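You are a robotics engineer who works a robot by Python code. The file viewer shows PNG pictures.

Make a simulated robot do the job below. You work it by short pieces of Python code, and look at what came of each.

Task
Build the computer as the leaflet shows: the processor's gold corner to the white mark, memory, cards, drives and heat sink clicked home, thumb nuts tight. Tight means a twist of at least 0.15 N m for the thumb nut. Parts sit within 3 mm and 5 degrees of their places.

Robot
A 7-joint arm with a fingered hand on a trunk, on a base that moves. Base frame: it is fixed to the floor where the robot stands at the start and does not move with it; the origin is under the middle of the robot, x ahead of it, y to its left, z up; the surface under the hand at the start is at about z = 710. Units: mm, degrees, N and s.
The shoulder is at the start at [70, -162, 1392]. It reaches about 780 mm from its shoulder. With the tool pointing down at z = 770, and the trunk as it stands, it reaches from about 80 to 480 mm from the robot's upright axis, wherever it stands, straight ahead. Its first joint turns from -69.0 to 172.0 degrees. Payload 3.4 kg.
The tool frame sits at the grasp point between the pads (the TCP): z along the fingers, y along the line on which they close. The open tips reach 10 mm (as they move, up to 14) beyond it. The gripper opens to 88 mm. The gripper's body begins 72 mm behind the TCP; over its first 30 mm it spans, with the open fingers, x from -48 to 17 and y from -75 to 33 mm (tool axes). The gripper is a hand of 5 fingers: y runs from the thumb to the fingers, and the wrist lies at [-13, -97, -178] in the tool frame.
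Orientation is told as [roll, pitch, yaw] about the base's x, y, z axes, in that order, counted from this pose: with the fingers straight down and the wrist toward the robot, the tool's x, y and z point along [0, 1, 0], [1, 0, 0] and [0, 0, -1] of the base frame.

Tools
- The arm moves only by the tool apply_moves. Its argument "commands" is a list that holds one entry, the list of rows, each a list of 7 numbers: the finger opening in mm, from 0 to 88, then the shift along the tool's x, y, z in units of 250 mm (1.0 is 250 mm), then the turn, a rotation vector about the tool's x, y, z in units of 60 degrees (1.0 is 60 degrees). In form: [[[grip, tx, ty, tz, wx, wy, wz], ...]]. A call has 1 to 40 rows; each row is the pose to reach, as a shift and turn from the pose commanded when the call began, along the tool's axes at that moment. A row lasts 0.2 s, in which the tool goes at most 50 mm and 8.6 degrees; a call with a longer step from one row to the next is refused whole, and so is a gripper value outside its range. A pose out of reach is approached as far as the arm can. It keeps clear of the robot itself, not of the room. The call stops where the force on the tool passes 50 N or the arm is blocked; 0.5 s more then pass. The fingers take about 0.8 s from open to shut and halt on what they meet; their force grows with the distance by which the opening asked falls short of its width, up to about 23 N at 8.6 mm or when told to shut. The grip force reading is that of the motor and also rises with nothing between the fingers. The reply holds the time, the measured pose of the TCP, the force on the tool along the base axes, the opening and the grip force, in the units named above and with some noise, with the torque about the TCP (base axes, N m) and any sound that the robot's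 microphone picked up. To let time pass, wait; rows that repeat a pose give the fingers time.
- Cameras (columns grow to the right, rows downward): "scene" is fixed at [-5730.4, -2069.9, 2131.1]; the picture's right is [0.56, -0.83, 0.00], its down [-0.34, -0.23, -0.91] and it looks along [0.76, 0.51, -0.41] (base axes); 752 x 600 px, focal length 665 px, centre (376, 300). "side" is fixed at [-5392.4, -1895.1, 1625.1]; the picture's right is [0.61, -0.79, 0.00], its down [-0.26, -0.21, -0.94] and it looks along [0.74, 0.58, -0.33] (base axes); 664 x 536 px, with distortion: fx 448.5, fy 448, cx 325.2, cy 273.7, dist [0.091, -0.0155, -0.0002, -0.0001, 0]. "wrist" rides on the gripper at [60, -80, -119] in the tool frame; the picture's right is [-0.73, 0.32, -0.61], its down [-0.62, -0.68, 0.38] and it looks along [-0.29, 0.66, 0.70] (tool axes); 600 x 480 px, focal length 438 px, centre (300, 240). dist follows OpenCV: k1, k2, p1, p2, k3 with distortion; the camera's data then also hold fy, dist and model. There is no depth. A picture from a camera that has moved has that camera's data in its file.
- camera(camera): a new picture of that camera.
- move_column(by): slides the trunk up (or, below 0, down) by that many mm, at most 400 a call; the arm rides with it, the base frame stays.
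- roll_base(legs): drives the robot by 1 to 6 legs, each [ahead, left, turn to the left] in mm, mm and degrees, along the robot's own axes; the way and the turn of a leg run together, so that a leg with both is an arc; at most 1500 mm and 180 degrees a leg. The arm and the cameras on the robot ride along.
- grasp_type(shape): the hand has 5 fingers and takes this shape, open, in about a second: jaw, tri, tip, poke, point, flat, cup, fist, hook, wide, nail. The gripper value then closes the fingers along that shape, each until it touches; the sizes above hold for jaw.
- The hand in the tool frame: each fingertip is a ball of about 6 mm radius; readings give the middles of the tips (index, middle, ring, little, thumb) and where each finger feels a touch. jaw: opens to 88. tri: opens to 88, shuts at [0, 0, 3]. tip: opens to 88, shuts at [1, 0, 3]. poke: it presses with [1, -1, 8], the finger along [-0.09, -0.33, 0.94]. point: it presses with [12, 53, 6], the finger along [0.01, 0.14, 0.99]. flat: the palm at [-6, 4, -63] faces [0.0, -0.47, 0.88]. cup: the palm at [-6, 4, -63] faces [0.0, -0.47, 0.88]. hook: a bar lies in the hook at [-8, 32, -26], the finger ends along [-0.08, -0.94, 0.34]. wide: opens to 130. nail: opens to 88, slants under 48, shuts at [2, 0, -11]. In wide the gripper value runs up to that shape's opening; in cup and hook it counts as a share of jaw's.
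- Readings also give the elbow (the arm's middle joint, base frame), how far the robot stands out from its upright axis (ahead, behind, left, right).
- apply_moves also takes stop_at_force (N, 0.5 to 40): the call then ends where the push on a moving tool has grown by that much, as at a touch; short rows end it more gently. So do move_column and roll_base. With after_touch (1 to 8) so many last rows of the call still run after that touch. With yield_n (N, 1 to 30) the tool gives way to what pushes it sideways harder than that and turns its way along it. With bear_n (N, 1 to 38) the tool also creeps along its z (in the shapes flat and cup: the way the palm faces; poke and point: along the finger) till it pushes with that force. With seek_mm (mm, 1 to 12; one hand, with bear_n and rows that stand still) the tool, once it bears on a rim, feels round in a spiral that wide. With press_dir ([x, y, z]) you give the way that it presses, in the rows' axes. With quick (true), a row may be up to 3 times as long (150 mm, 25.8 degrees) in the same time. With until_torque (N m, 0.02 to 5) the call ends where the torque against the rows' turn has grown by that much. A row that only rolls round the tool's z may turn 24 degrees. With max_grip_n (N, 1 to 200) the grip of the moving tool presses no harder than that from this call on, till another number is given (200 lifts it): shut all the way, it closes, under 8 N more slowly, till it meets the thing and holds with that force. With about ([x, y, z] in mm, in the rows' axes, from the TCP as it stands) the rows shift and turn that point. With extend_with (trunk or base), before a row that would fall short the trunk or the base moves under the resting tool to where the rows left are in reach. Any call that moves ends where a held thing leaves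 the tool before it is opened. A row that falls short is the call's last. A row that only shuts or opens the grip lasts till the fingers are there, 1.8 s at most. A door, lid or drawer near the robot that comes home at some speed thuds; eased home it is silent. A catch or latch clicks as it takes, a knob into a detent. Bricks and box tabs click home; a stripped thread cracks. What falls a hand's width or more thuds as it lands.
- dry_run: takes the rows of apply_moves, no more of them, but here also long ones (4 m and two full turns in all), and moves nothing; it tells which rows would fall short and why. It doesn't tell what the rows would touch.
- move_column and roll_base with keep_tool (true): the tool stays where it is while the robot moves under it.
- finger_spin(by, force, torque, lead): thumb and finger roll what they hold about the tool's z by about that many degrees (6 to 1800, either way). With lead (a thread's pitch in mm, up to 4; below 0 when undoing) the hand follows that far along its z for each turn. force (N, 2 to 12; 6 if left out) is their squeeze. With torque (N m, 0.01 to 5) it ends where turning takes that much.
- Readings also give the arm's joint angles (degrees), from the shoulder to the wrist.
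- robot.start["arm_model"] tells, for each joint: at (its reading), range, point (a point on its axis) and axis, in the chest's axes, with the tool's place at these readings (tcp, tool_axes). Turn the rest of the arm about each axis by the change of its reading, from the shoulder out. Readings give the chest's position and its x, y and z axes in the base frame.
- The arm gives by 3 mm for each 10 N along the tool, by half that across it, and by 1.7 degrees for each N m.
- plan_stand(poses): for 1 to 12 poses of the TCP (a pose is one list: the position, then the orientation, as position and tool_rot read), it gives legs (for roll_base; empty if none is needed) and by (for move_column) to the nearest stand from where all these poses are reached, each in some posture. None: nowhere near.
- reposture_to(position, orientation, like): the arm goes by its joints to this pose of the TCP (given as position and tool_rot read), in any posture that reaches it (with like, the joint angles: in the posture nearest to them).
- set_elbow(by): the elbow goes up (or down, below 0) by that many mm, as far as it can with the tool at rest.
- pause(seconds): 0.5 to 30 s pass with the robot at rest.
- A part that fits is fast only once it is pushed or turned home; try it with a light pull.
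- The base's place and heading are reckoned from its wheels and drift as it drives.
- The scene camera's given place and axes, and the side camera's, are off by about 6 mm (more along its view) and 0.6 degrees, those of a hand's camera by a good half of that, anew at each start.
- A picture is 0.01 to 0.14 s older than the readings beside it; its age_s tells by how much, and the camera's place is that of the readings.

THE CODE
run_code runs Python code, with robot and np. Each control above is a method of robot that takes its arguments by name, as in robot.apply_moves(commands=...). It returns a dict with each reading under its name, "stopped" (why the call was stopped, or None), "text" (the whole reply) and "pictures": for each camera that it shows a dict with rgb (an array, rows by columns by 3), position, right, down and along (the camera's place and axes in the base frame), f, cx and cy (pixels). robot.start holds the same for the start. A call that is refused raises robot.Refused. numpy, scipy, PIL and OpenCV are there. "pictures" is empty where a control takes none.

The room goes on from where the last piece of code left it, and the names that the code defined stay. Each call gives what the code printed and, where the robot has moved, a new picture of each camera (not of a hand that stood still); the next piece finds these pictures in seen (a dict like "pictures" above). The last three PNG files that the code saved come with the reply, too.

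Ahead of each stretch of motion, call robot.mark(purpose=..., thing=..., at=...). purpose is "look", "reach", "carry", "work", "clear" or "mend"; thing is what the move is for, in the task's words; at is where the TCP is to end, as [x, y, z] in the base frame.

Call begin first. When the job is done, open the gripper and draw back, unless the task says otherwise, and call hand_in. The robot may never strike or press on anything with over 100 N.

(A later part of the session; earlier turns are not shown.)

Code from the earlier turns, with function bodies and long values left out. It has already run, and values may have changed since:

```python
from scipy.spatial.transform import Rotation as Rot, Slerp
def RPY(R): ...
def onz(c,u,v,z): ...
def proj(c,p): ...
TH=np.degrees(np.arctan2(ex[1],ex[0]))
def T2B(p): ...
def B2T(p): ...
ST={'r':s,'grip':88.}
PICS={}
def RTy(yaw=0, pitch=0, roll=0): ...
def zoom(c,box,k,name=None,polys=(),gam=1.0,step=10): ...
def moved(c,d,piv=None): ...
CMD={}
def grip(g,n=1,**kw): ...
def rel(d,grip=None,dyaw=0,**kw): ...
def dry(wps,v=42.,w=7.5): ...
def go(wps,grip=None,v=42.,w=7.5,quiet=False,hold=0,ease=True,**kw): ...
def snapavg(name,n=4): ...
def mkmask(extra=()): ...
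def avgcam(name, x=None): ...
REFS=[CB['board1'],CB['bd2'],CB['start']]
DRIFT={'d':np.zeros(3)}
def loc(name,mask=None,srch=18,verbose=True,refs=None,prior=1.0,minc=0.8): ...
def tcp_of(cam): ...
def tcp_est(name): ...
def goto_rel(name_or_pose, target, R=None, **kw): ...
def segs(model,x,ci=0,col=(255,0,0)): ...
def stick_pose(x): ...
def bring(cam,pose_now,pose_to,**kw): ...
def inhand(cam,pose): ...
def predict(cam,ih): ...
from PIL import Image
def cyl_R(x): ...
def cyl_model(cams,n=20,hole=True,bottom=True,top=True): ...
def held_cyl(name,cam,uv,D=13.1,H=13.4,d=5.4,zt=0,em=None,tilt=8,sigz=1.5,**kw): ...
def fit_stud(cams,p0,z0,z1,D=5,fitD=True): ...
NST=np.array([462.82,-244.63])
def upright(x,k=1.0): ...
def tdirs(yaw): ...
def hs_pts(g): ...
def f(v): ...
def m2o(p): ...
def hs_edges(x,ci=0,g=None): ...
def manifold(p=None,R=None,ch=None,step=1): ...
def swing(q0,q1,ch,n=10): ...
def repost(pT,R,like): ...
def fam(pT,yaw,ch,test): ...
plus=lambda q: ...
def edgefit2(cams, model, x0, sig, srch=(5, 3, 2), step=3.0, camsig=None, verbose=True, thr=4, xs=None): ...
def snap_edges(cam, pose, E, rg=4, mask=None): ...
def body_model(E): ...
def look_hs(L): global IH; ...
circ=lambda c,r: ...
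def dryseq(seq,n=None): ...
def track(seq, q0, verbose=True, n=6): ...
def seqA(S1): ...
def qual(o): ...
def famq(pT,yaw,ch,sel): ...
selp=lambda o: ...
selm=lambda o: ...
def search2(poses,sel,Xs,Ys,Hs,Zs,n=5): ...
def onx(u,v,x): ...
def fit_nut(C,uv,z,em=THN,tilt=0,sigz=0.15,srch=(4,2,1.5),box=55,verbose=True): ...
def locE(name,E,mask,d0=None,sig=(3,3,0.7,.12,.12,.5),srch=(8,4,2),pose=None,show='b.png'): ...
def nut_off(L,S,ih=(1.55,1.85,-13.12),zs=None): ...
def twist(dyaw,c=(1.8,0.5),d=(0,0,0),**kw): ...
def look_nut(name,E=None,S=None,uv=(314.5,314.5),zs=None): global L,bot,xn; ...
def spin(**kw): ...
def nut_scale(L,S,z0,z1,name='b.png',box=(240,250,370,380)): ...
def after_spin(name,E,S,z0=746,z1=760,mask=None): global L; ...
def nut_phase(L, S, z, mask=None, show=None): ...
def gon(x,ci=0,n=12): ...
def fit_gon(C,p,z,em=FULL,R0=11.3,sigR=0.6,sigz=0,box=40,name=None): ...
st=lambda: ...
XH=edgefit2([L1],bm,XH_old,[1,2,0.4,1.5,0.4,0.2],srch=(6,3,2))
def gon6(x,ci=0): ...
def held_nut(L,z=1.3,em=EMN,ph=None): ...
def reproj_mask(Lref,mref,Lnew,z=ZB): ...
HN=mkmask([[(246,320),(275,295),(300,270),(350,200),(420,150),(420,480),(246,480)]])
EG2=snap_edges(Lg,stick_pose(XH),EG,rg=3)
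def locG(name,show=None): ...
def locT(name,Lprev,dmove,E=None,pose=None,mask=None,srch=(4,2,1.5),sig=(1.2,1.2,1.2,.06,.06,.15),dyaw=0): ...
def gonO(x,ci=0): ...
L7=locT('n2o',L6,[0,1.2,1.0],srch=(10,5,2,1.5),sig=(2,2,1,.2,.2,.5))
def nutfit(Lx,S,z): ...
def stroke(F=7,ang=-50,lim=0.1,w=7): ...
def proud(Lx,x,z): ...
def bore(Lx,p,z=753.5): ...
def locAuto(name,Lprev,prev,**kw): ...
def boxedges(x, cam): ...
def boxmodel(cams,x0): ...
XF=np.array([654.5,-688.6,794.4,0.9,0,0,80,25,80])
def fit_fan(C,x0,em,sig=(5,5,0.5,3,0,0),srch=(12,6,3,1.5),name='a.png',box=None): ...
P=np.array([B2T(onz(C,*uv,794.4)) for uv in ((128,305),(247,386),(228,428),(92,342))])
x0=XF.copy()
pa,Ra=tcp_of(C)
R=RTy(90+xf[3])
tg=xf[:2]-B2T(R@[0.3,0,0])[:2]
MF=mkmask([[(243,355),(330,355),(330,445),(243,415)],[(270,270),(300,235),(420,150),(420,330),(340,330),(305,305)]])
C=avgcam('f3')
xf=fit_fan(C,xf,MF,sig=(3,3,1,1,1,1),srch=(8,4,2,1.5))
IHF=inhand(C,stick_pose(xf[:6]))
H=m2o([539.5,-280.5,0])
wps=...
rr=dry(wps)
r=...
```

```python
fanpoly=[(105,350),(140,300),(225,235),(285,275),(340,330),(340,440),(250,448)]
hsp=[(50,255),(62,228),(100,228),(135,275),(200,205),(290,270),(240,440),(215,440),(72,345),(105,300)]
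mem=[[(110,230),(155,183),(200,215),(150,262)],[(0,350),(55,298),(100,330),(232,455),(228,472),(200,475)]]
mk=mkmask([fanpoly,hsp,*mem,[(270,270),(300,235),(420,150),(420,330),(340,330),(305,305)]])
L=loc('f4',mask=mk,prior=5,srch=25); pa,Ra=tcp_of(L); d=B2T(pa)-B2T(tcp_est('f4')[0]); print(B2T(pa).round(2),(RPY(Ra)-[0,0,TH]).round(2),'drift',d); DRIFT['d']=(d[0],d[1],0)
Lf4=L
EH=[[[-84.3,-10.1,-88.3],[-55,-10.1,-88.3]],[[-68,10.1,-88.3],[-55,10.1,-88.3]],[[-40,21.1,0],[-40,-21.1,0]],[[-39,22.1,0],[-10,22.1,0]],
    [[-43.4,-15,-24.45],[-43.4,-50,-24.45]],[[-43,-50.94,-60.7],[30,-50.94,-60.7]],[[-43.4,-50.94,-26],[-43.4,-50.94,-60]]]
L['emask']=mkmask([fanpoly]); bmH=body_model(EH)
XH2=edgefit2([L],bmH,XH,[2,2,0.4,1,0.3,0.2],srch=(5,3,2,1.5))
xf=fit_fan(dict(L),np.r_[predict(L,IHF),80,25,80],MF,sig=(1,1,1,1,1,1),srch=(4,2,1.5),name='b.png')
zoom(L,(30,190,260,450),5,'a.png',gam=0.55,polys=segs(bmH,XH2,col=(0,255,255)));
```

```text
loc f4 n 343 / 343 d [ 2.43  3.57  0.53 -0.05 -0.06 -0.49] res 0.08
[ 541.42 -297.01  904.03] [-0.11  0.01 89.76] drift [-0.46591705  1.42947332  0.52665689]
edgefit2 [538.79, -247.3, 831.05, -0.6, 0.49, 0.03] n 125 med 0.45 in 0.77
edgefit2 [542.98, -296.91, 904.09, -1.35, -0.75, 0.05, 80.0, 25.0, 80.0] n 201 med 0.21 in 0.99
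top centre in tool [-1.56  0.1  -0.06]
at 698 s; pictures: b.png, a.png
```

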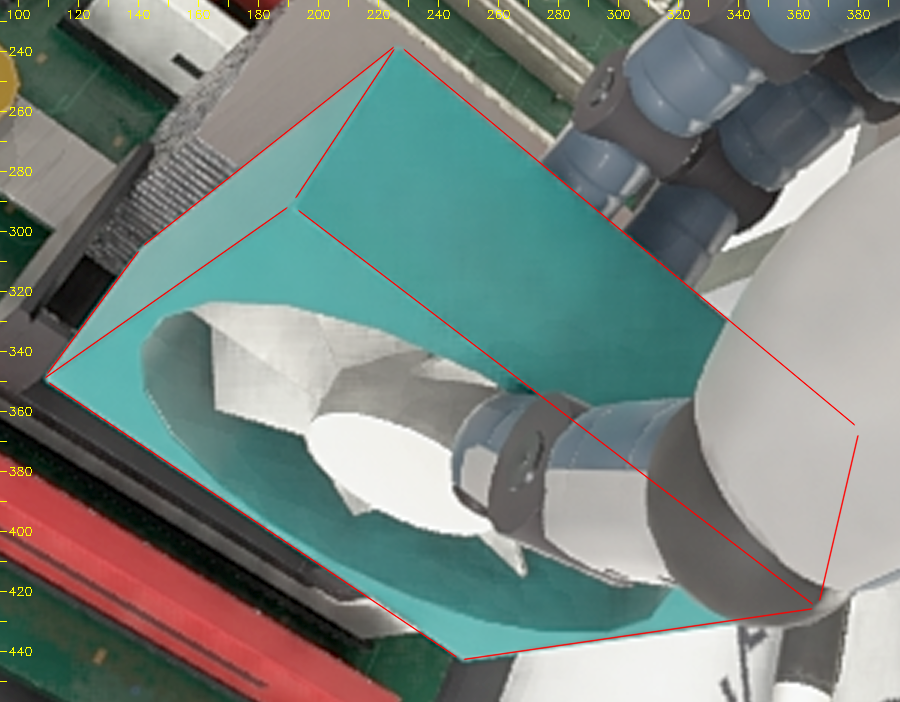

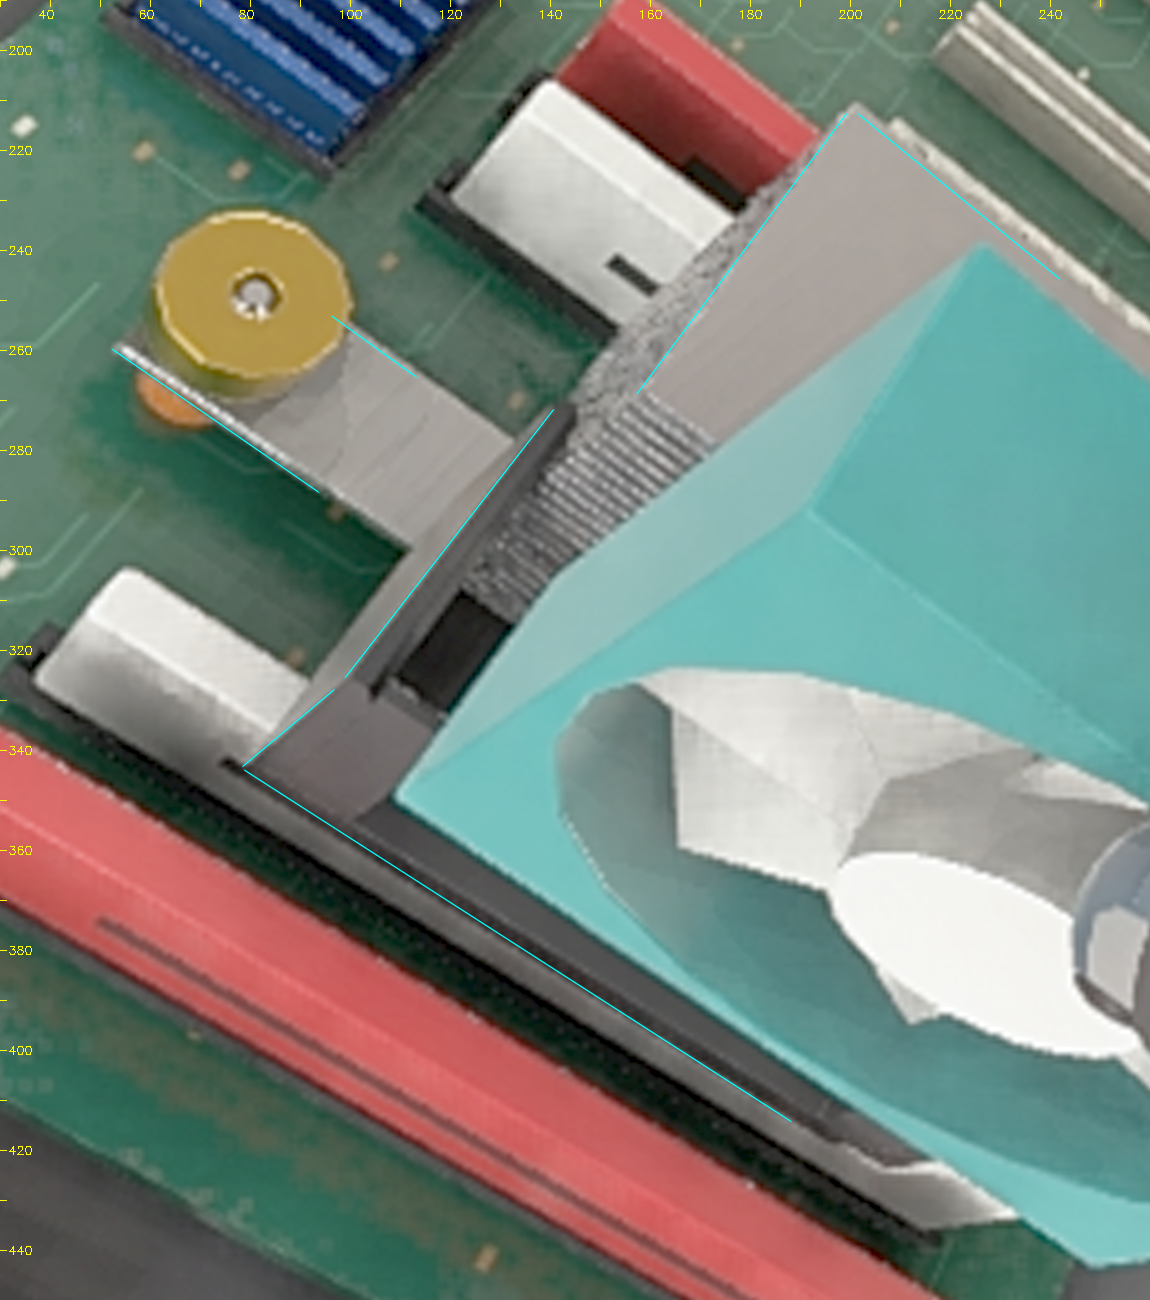

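```python
print('nut',B2T(onz(L,81,249,753.5)).round(2),NST)
for nm,uv,z in (('tower corner +Y',(201,210.5),830.5),('tower corner -Y',(160.5,268),830.5),('bar corner top',(55,259),741.8),('bar edge top',(100,291),741.8),('bar +Y edge',(120,270),741.8),('wall top inner end',(145,271.5),806),('wall top outer',(99,326),806),('lip tip',(120,333),806)):
    print(nm,B2T(onz(L,*uv,z)).round(2))
def holder(p):
    xo,yo,zt,zf,t,lx=p  # outer X, outer Y, wall top, floor top, thickness, lip inner X
    E=[]
    for s in (1,-1):
        E+=[([s*xo,-14,-zt],[s*xo,-yo,-zt]),([s*(xo-t),-22,-zt-2],[s*(xo-t),-yo,-zt-2]),([s*xo,-yo,-zt],[s*xo,-yo,-zf]),([s*lx,-yo,-zt],[s*lx,-yo,-zf]),([s*lx,-yo,-zt],[s*xo,-yo,-zt]),([s*lx,-yo+t,-zt-2],[s*lx,-yo+t,-zf]),([s*(xo-t),-22.1,-zf],[s*(xo-t),-yo+t,-zf])]
    E+=[([-xo,-yo,-zf],[xo,-yo,-zf]),([-xo+t,-22.1,-zf],[xo-t,-22.1,-zf])]
    return E
HP=[43.4,50.94,24.45,60.7,2.5,33]
Lq=locAuto('n2q',L7,'n2o',E=EG2[2:4]+[[[39,-22.1,0],[0,-22.1,0]]]+EG2[:2],mask=HN,sig=(3,3,2,.4,.4,.6))
zoom(Lq,(140,0,360,240),6,'a.png',gam=0.5,polys=segs(body_model(holder(HP)),XH,col=(0,255,255)));
```

```text
nut [ 462.87 -244.64  753.5 ] [ 462.82 -244.63]
tower corner +Y [ 499.2  -223.26  830.5 ]
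tower corner -Y [ 499.65 -266.48  830.5 ]
bar corner top [ 455.1  -254.06  741.8 ]
bar edge top [ 487.68 -254.8   741.8 ]
bar +Y edge [ 489.18 -235.27  741.8 ]
wall top inner end [ 496.98 -259.74  806.  ]
wall top outer [ 495.05 -296.76  806.  ]
lip tip [ 504.98 -294.09  806.  ]
edgefit2 [0.0] n 83 med 0.18 in 0.93
[[-2.72  1.65 -1.32  0.09  0.   -0.06]]
TCP [ 613.8  -240.81  757.79] [ -0.32  -0.25 151.29]
at 698 s; pictures: a.png
```

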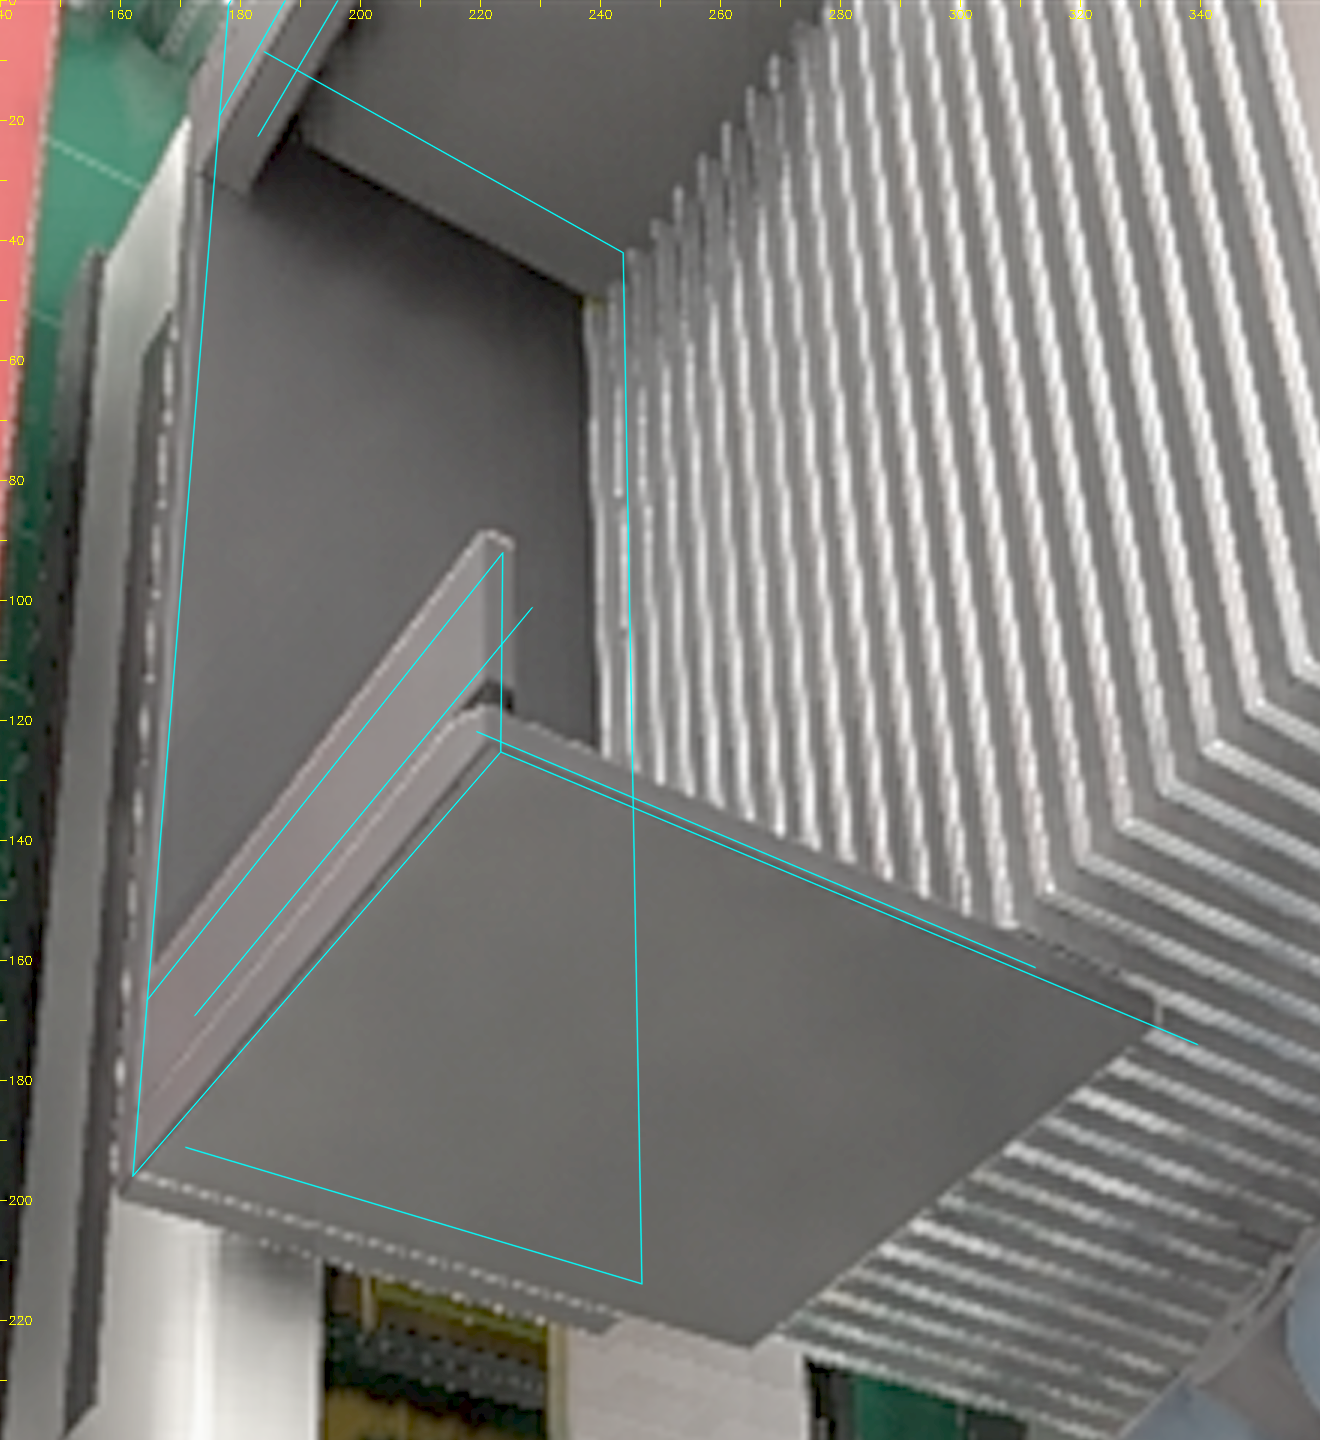

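```python
XH=np.array([539.3,-245.3,830.5,-0.3,0.2,0.0])
x0=np.r_[predict(L,IHF),80,25,80]; xf=fit_fan(dict(L),x0,MF,sig=(1,1,0.15,1,1,1),srch=(4,2,1.5),name='b.png'); IHF=inhand(L,stick_pose(xf[:6]))
FT=np.array([539.2,-280.9,891.,-0.3,0,0])
r=bring(L,stick_pose(xf[:6]),stick_pose(FT),v=8,stop_at_force=3); snapavg('f5')
def loc_next(name,Lprev,prev,mask,refs=None,srch=12,prior=2):
    # board texture fix, started from the last fix plus the measured motion
    L=loc(name,mask=mask,prior=prior,srch=srch,refs=refs); pa,Ra=tcp_of(L); d=B2T(pa)-B2T(tcp_est(name)[0]); print('TCP',B2T(pa).round(2),(RPY(Ra)-[0,0,TH]).round(2),'drift',d.round(1)); return L
Image.fromarray(zoom(PICS['f5'],(0,100,400,480),3,gam=0.6,step=20)).save('a.png')
```

```text
edgefit2 [542.68, -297.74, 905.64, -1.37, -0.52, -0.03, 80.0, 25.0, 80.0] n 199 med 0.23 in 0.88
top centre in tool [-1.27 -0.72 -1.61]
t=699.2 T=[540.5, -279.4, 890.4] rot=[-0.2, -0.4, 91.1] F=[-0.3, -0.5, -0.5] M=[-0.02, 0.0, -0.04] w=19.2 ff=11.4 q=[68, 12, -94, 94, 64, -46, 5] err=[0.8, -3.2, 0.0]
   | touch: [[6.8, 11.1, 3.0], [-6.5, 11.1, 2.7], -, -, [0.6, -13.7, 2.1]]
at 699 s; pictures: scene, wrist, side, b.png, a.png
```

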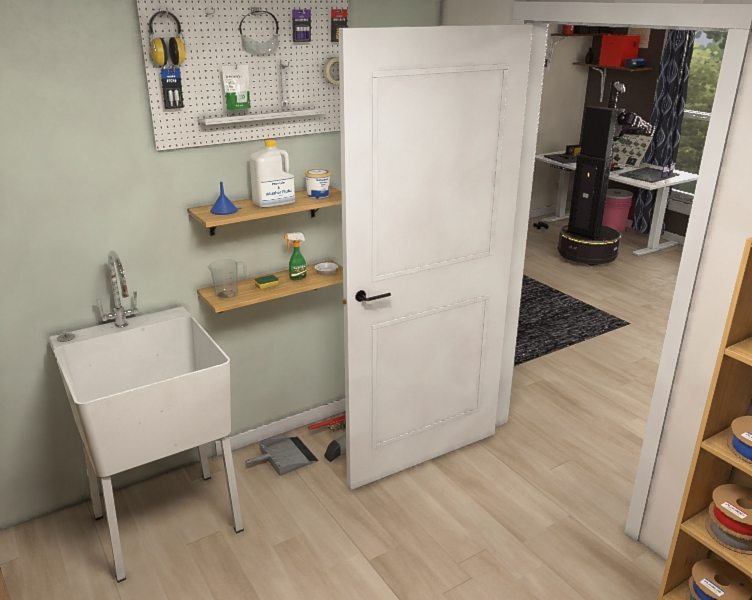

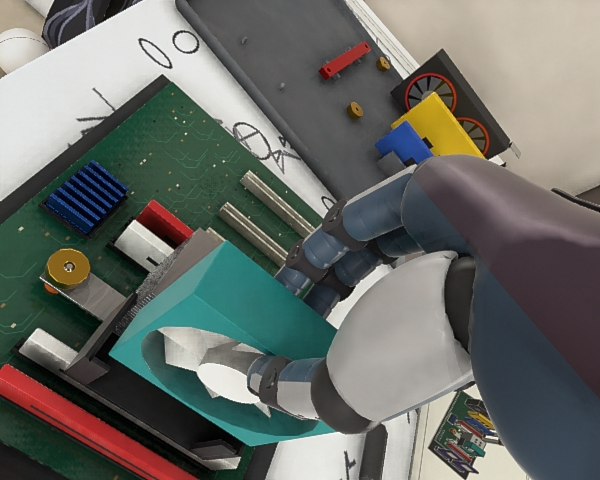

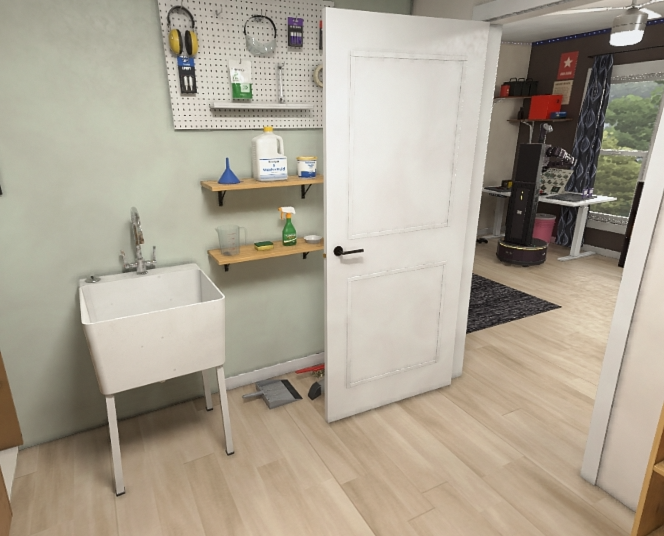

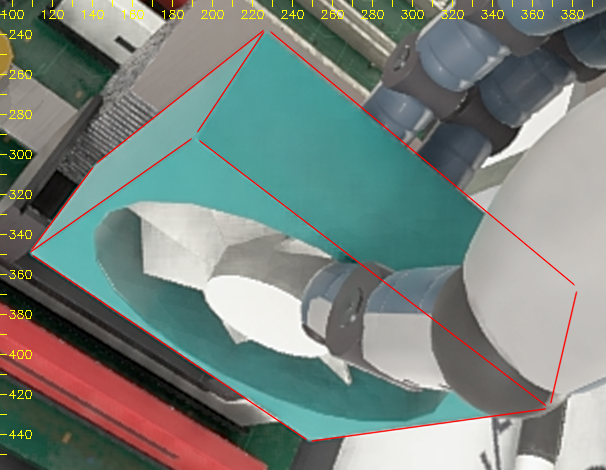

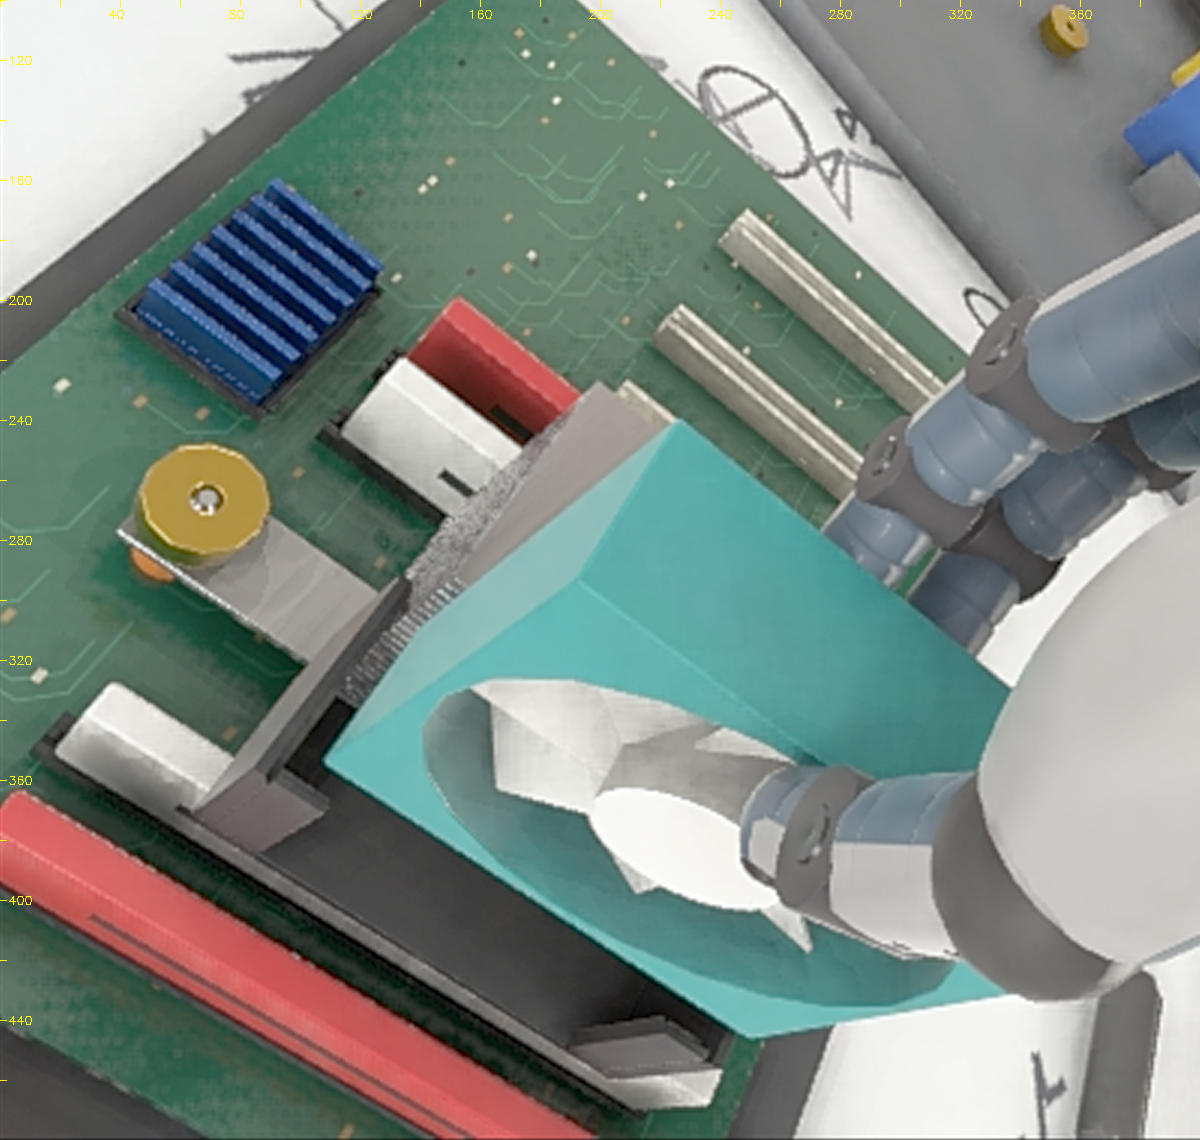

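```python
Lf4['mask']=mk
c0=moved(avgcam('f5'),DRIFT['d'],T2B([540,-200,0])); m2=reproj_mask(Lf4,mk,c0)&mkmask([fanpoly])
L=loc_next('f5',Lf4,'f4',m2,refs=REFS+[Lf4]); Lf5=L
xf=fit_fan(dict(L),np.r_[predict(L,IHF),80,25,80],MF,sig=(1,1,0.3,1,2,1),srch=(8,4,2,1.5),name='b.png')
def corners(x):
    o,R=stick_pose(x[:6]); return np.array([o+R@[sx*x[6]/2,sy*x[7]/2,-x[8]] for sx in(-1,1) for sy in(-1,1)])
print(corners(xf).round(1))
for nm,uv,z in (('tower corner +Y',(200,227),830.5),('wall top outer',(84,357),806),('lip tip outer',(107,372),806),('lip tip inner',(109.5,367.5),804),('far lip tip outer',(219.5,443),806),('far lip tip inner',(222,439),804),('far corner',(240,457),806),('wall inner',(92,355),804)):
    print(nm,B2T(onz(L,*uv,z)).round(2))
zoom(L,(40,270,270,480),6,'a.png',gam=0.5,polys=segs(body_model(holder(HP)),XH,col=(0,255,255)));
```

```text
loc f5 n 483 / 483 d [-0.14  0.2   1.18 -0.1   0.12 -0.32] res 0.1
TCP [ 540.22 -277.42  891.01] [-0.04 -0.27 90.8 ] drift [-0.4  1.1  0.9]
edgefit2 [541.94, -277.81, 892.36, 0.18, -1.48, -0.15, 80.0, 25.0, 80.0] n 203 med 0.24 in 0.98
top centre in tool [-1.71 -0.41 -1.35]
[[ 502.2 -292.5  812.6]
 [ 502.1 -267.5  812. ]
 [ 582.2 -292.3  812.8]
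 [ 582.1 -267.3  812.2]]
tower corner +Y [ 499.89 -222.72  830.5 ]
wall top outer [ 495.86 -296.64  806.  ]
lip tip outer [ 507.51 -296.69  806.  ]
lip tip inner [ 507.55 -293.97  804.  ]
far lip tip outer [ 570.39 -296.08  806.  ]
far lip tip inner [ 571.62 -293.33  804.  ]
far corner [ 583.39 -296.36  806.  ]
wall inner [ 498.23 -293.58  804.  ]
at 699 s; pictures: b.png, a.png
```

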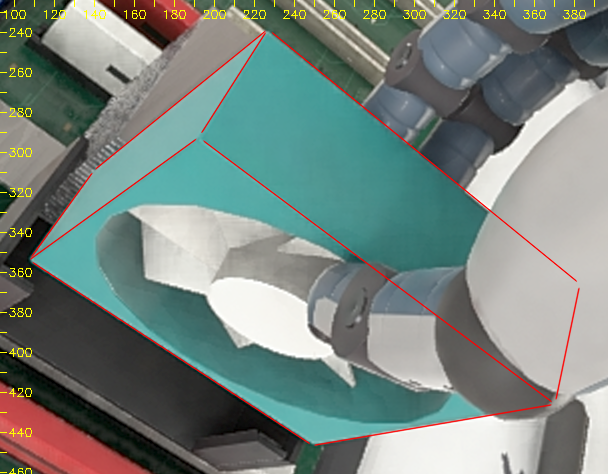

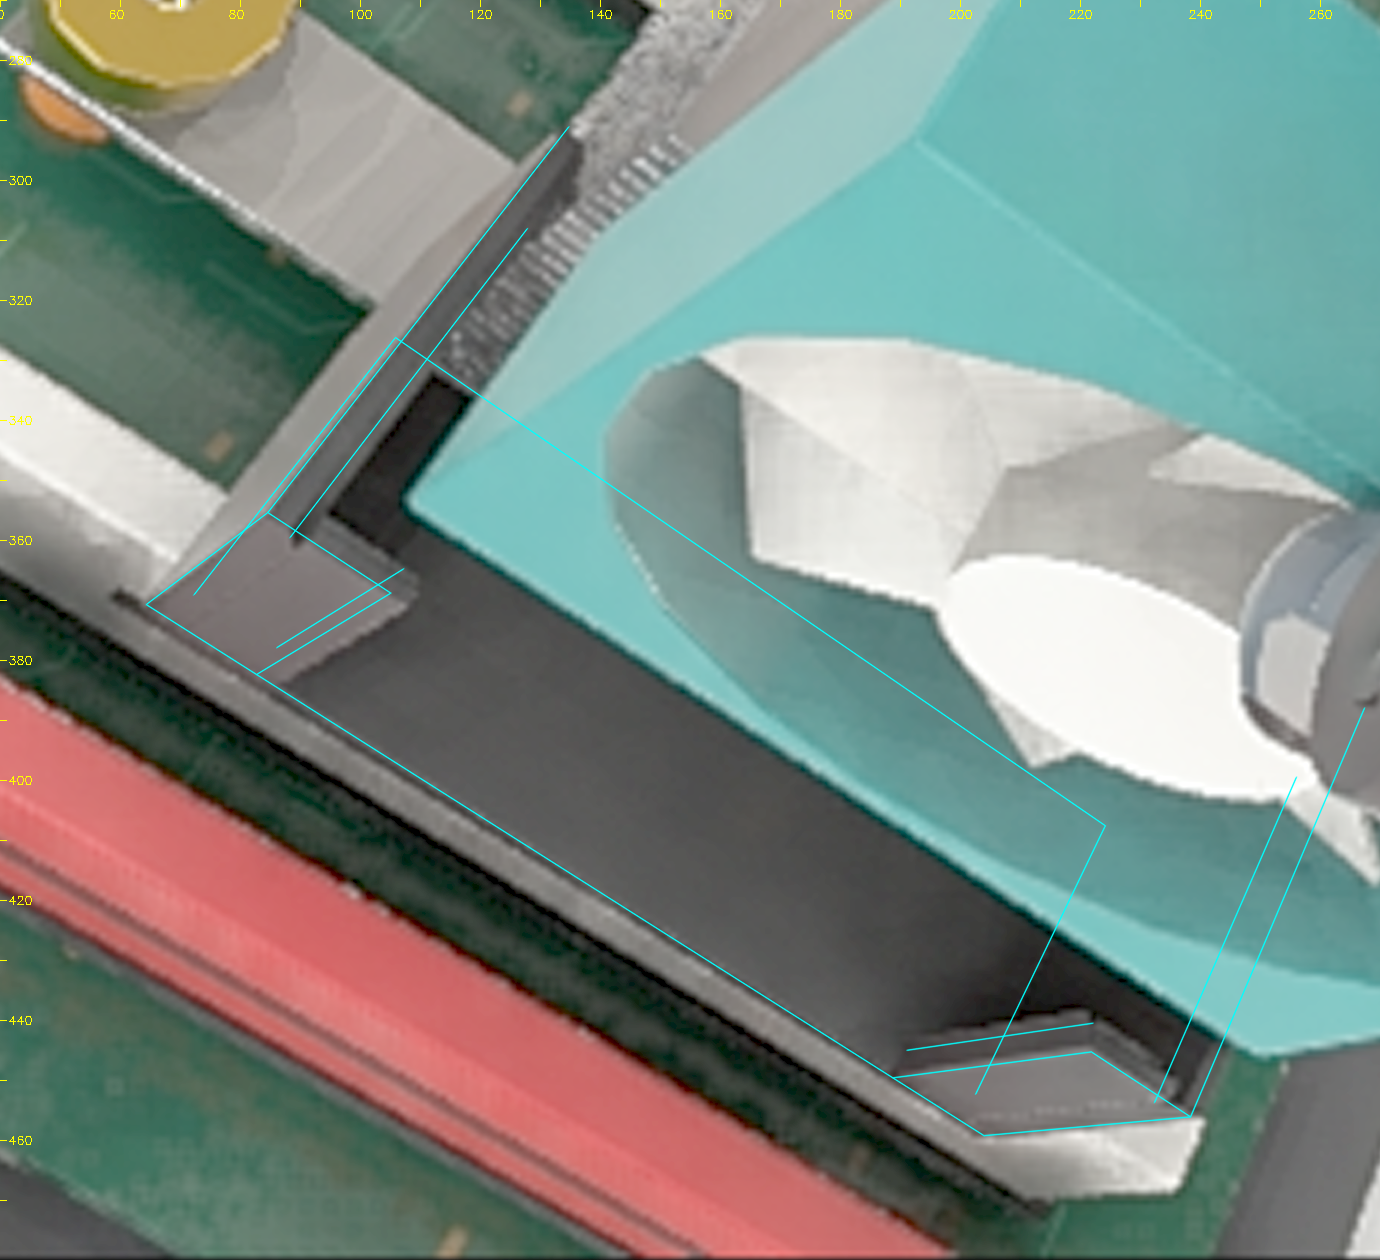

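```python
r=rel([-2.7,-1.7,-3],v=3,hold=1); snapavg('f6')
Lf5['mask']=m2
c0=moved(avgcam('f6'),DRIFT['d'],T2B([540,-200,0])); m3=reproj_mask(Lf4,mk,c0)&mkmask([fanpoly])
L=loc_next('f6',Lf5,'f5',m3,refs=REFS+[Lf4]); Lf6=L
xf=fit_fan(dict(L),np.r_[predict(L,IHF),80,25,80],MF,sig=(1,1,0.3,1,2,1),srch=(8,4,2,1.5),name='b.png'); print(corners(xf).round(1))
```

```text
t=700.3 T=[536.9, -280.9, 887.6] rot=[-0.2, -0.4, 91.1] F=[0.1, -0.5, -0.9] M=[0.02, 0.03, -0.05] w=19.2 ff=11.5 q=[67, 12, -94, 95, 64, -46, 6] err=[-0.1, -3.0, 0.2]
   | touch: [[6.8, 10.9, 2.9], [-7.4, 10.7, 2.6], -, -, [0.0, -14.0, 1.9]]
loc f6 n 490 / 491 d [-0.26  0.05  0.37 -0.04  0.05 -0.4 ] res 0.08
TCP [ 537.3  -279.53  887.61] [-0.07 -0.4  90.74] drift [-0.3  1.   0.3]
edgefit2 [539.07, -280.01, 889.15, 0.66, -0.66, 0.13, 80.0, 25.0, 80.0] n 186 med 0.23 in 0.97
top centre in tool [-1.76 -0.49 -1.54]
[[ 499.  -293.9  809.4]
 [ 498.8 -268.9  809.1]
 [ 579.  -293.   809.2]
 [ 578.8 -268.   808.9]]
at 700 s; pictures: scene, wrist, side, b.png
```

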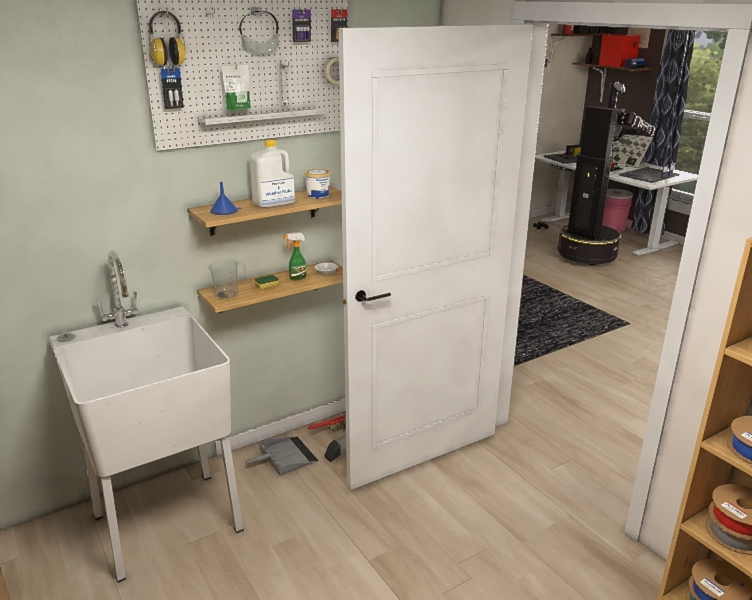

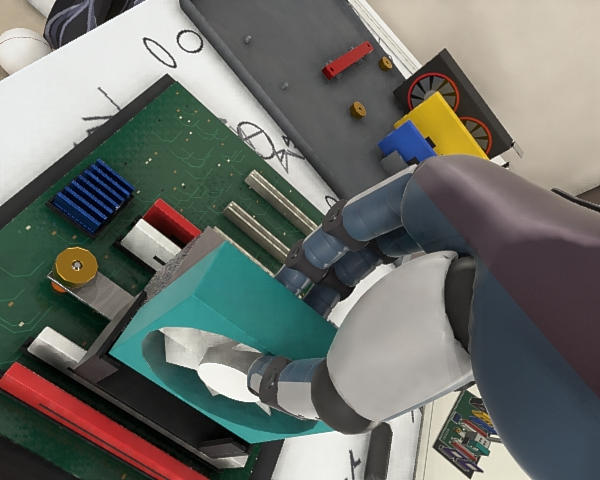

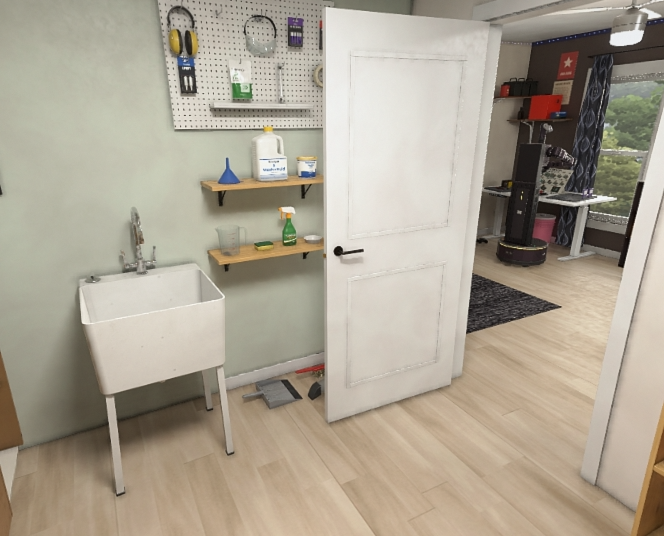

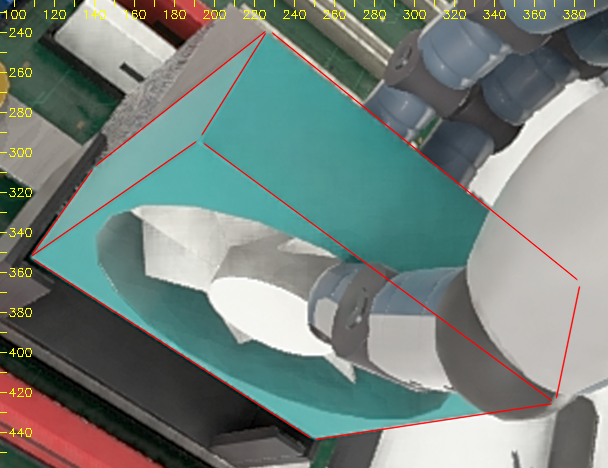

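```python
Rn=Rot.from_euler('z',-0.7,degrees=True).as_matrix()@CMD['R']; p=CMD['p']
r=go([(p+T2B([0.5,0.3,-2]),Rn),(p+T2B([0.5,0,-45]),Rn)],v=4.5,stop_at_force=4); snapavg('f7')
c0=moved(avgcam('f7'),DRIFT['d'],T2B([540,-200,0])); m3=reproj_mask(Lf4,mk,c0)&mkmask([fanpoly])
L=loc_next('f7',Lf6,'f6',m3,refs=REFS+[Lf4]); Lf7=L
xf=fit_fan(dict(L),np.r_[predict(L,IHF),80,25,80],MF,sig=(1,1,0.8,1,2,1),srch=(6,3,2,1.5),name='b.png'); print(corners(xf).round(1))
```

```text
t=703.2 T=[539.1, -280.3, 846.4] rot=[-0.0, -0.5, 90.4] F=[1.1, -0.2, -0.2] M=[0.01, 0.01, -0.02] w=19.0 ff=10.8 q=[63, 11, -96, 89, 61, -42, 3] err=[1.6, -2.4, 0.0]
   | touch: [[6.7, 11.0, 3.1], [-7.2, 11.0, 2.5], -, -, [-0.7, -13.9, 3.2]]
   | stopped in row 12: the force on the tool changed by as much as was asked; the commanded pose now lies on the row's line, as far along as the tool got
loc f7 n 448 / 448 d [-0.73  0.54  0.11 -0.04  0.02 -0.44] res 0.08
TCP [ 538.26 -278.97  846.89] [-0.01 -0.44 89.96] drift [-0.6  1.4  0. ]
edgefit2 [540.0, -279.03, 847.56, -0.67, -0.35, -0.16, 80.0, 25.0, 80.0] n 179 med 0.18 in 0.93
top centre in tool [-1.74 -0.05 -0.68]
[[ 500.1 -291.6  767.5]
 [ 500.4 -266.6  767.4]
 [ 580.1 -292.5  767.8]
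 [ 580.4 -267.5  767.6]]
at 703 s; pictures: scene, wrist, side, b.png
```

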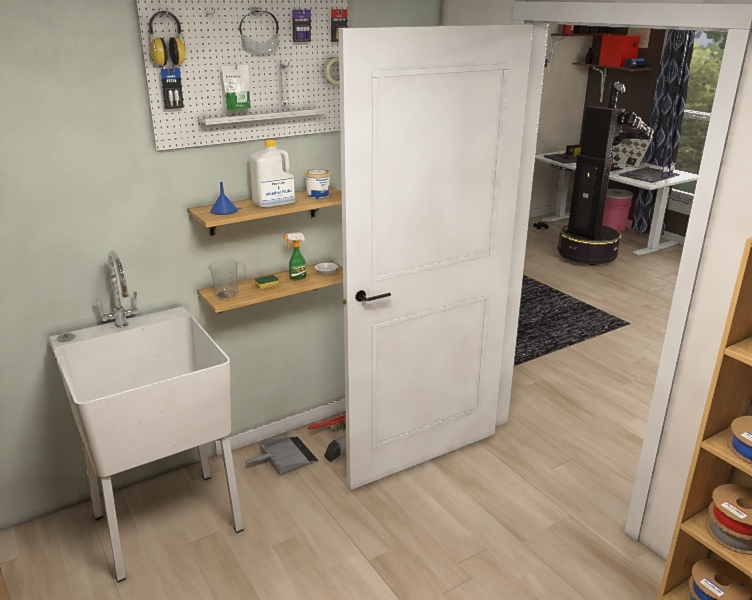

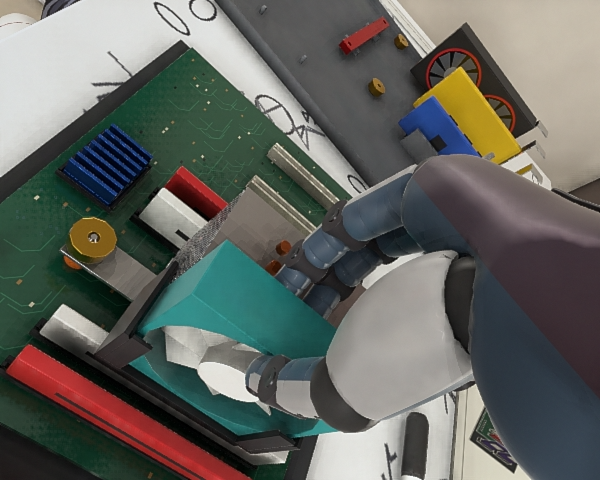

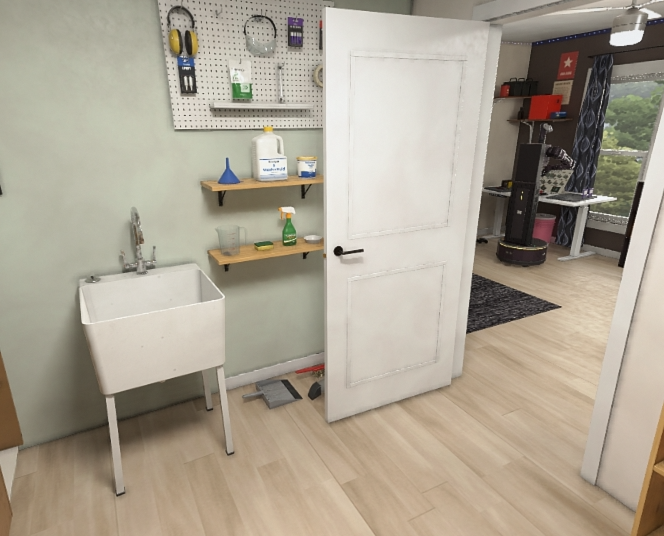

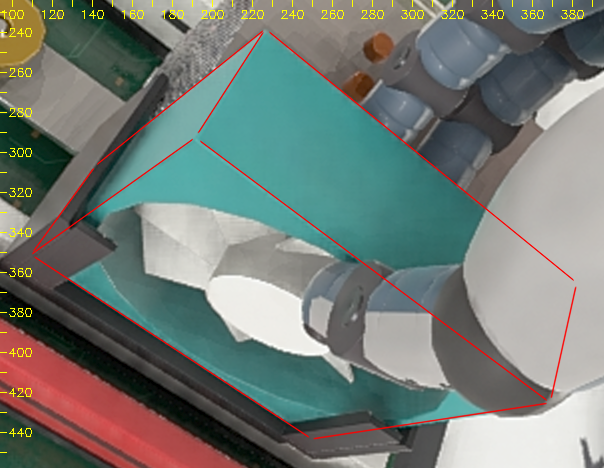

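```python
robot.mark(purpose='work',thing='fan',at=(CMD['p']+[0,0,-1]).tolist())
r=rel([0,0,-6],v=2.5,stop_at_force=9); snapavg('f8')
Image.fromarray(np.hstack([zoom(PICS[k],(90,320,250,470),5,gam=0.5) for k in ('f7','f8')])).save('a.png')
```

```text
t=704.9 T=[539.0, -280.1, 846.0] rot=[-0.1, -0.5, 90.3] F=[0.6, 0.7, 3.0] M=[0.0, 0.02, 0.02] w=19.0 ff=11.6 q=[63, 11, -96, 89, 61, -42, 3] err=[1.5, -2.3, 0.0]
   | touch: [[7.0, 11.2, 3.3], [-7.8, 11.5, 2.6], -, -, [-0.1, -13.8, 2.6]]
   | stopped in row 4: the force on the tool changed by as much as was asked; the commanded pose now lies on the row's line, as far along as the tool got
at 705 s; pictures: scene, wrist, side, a.png
```

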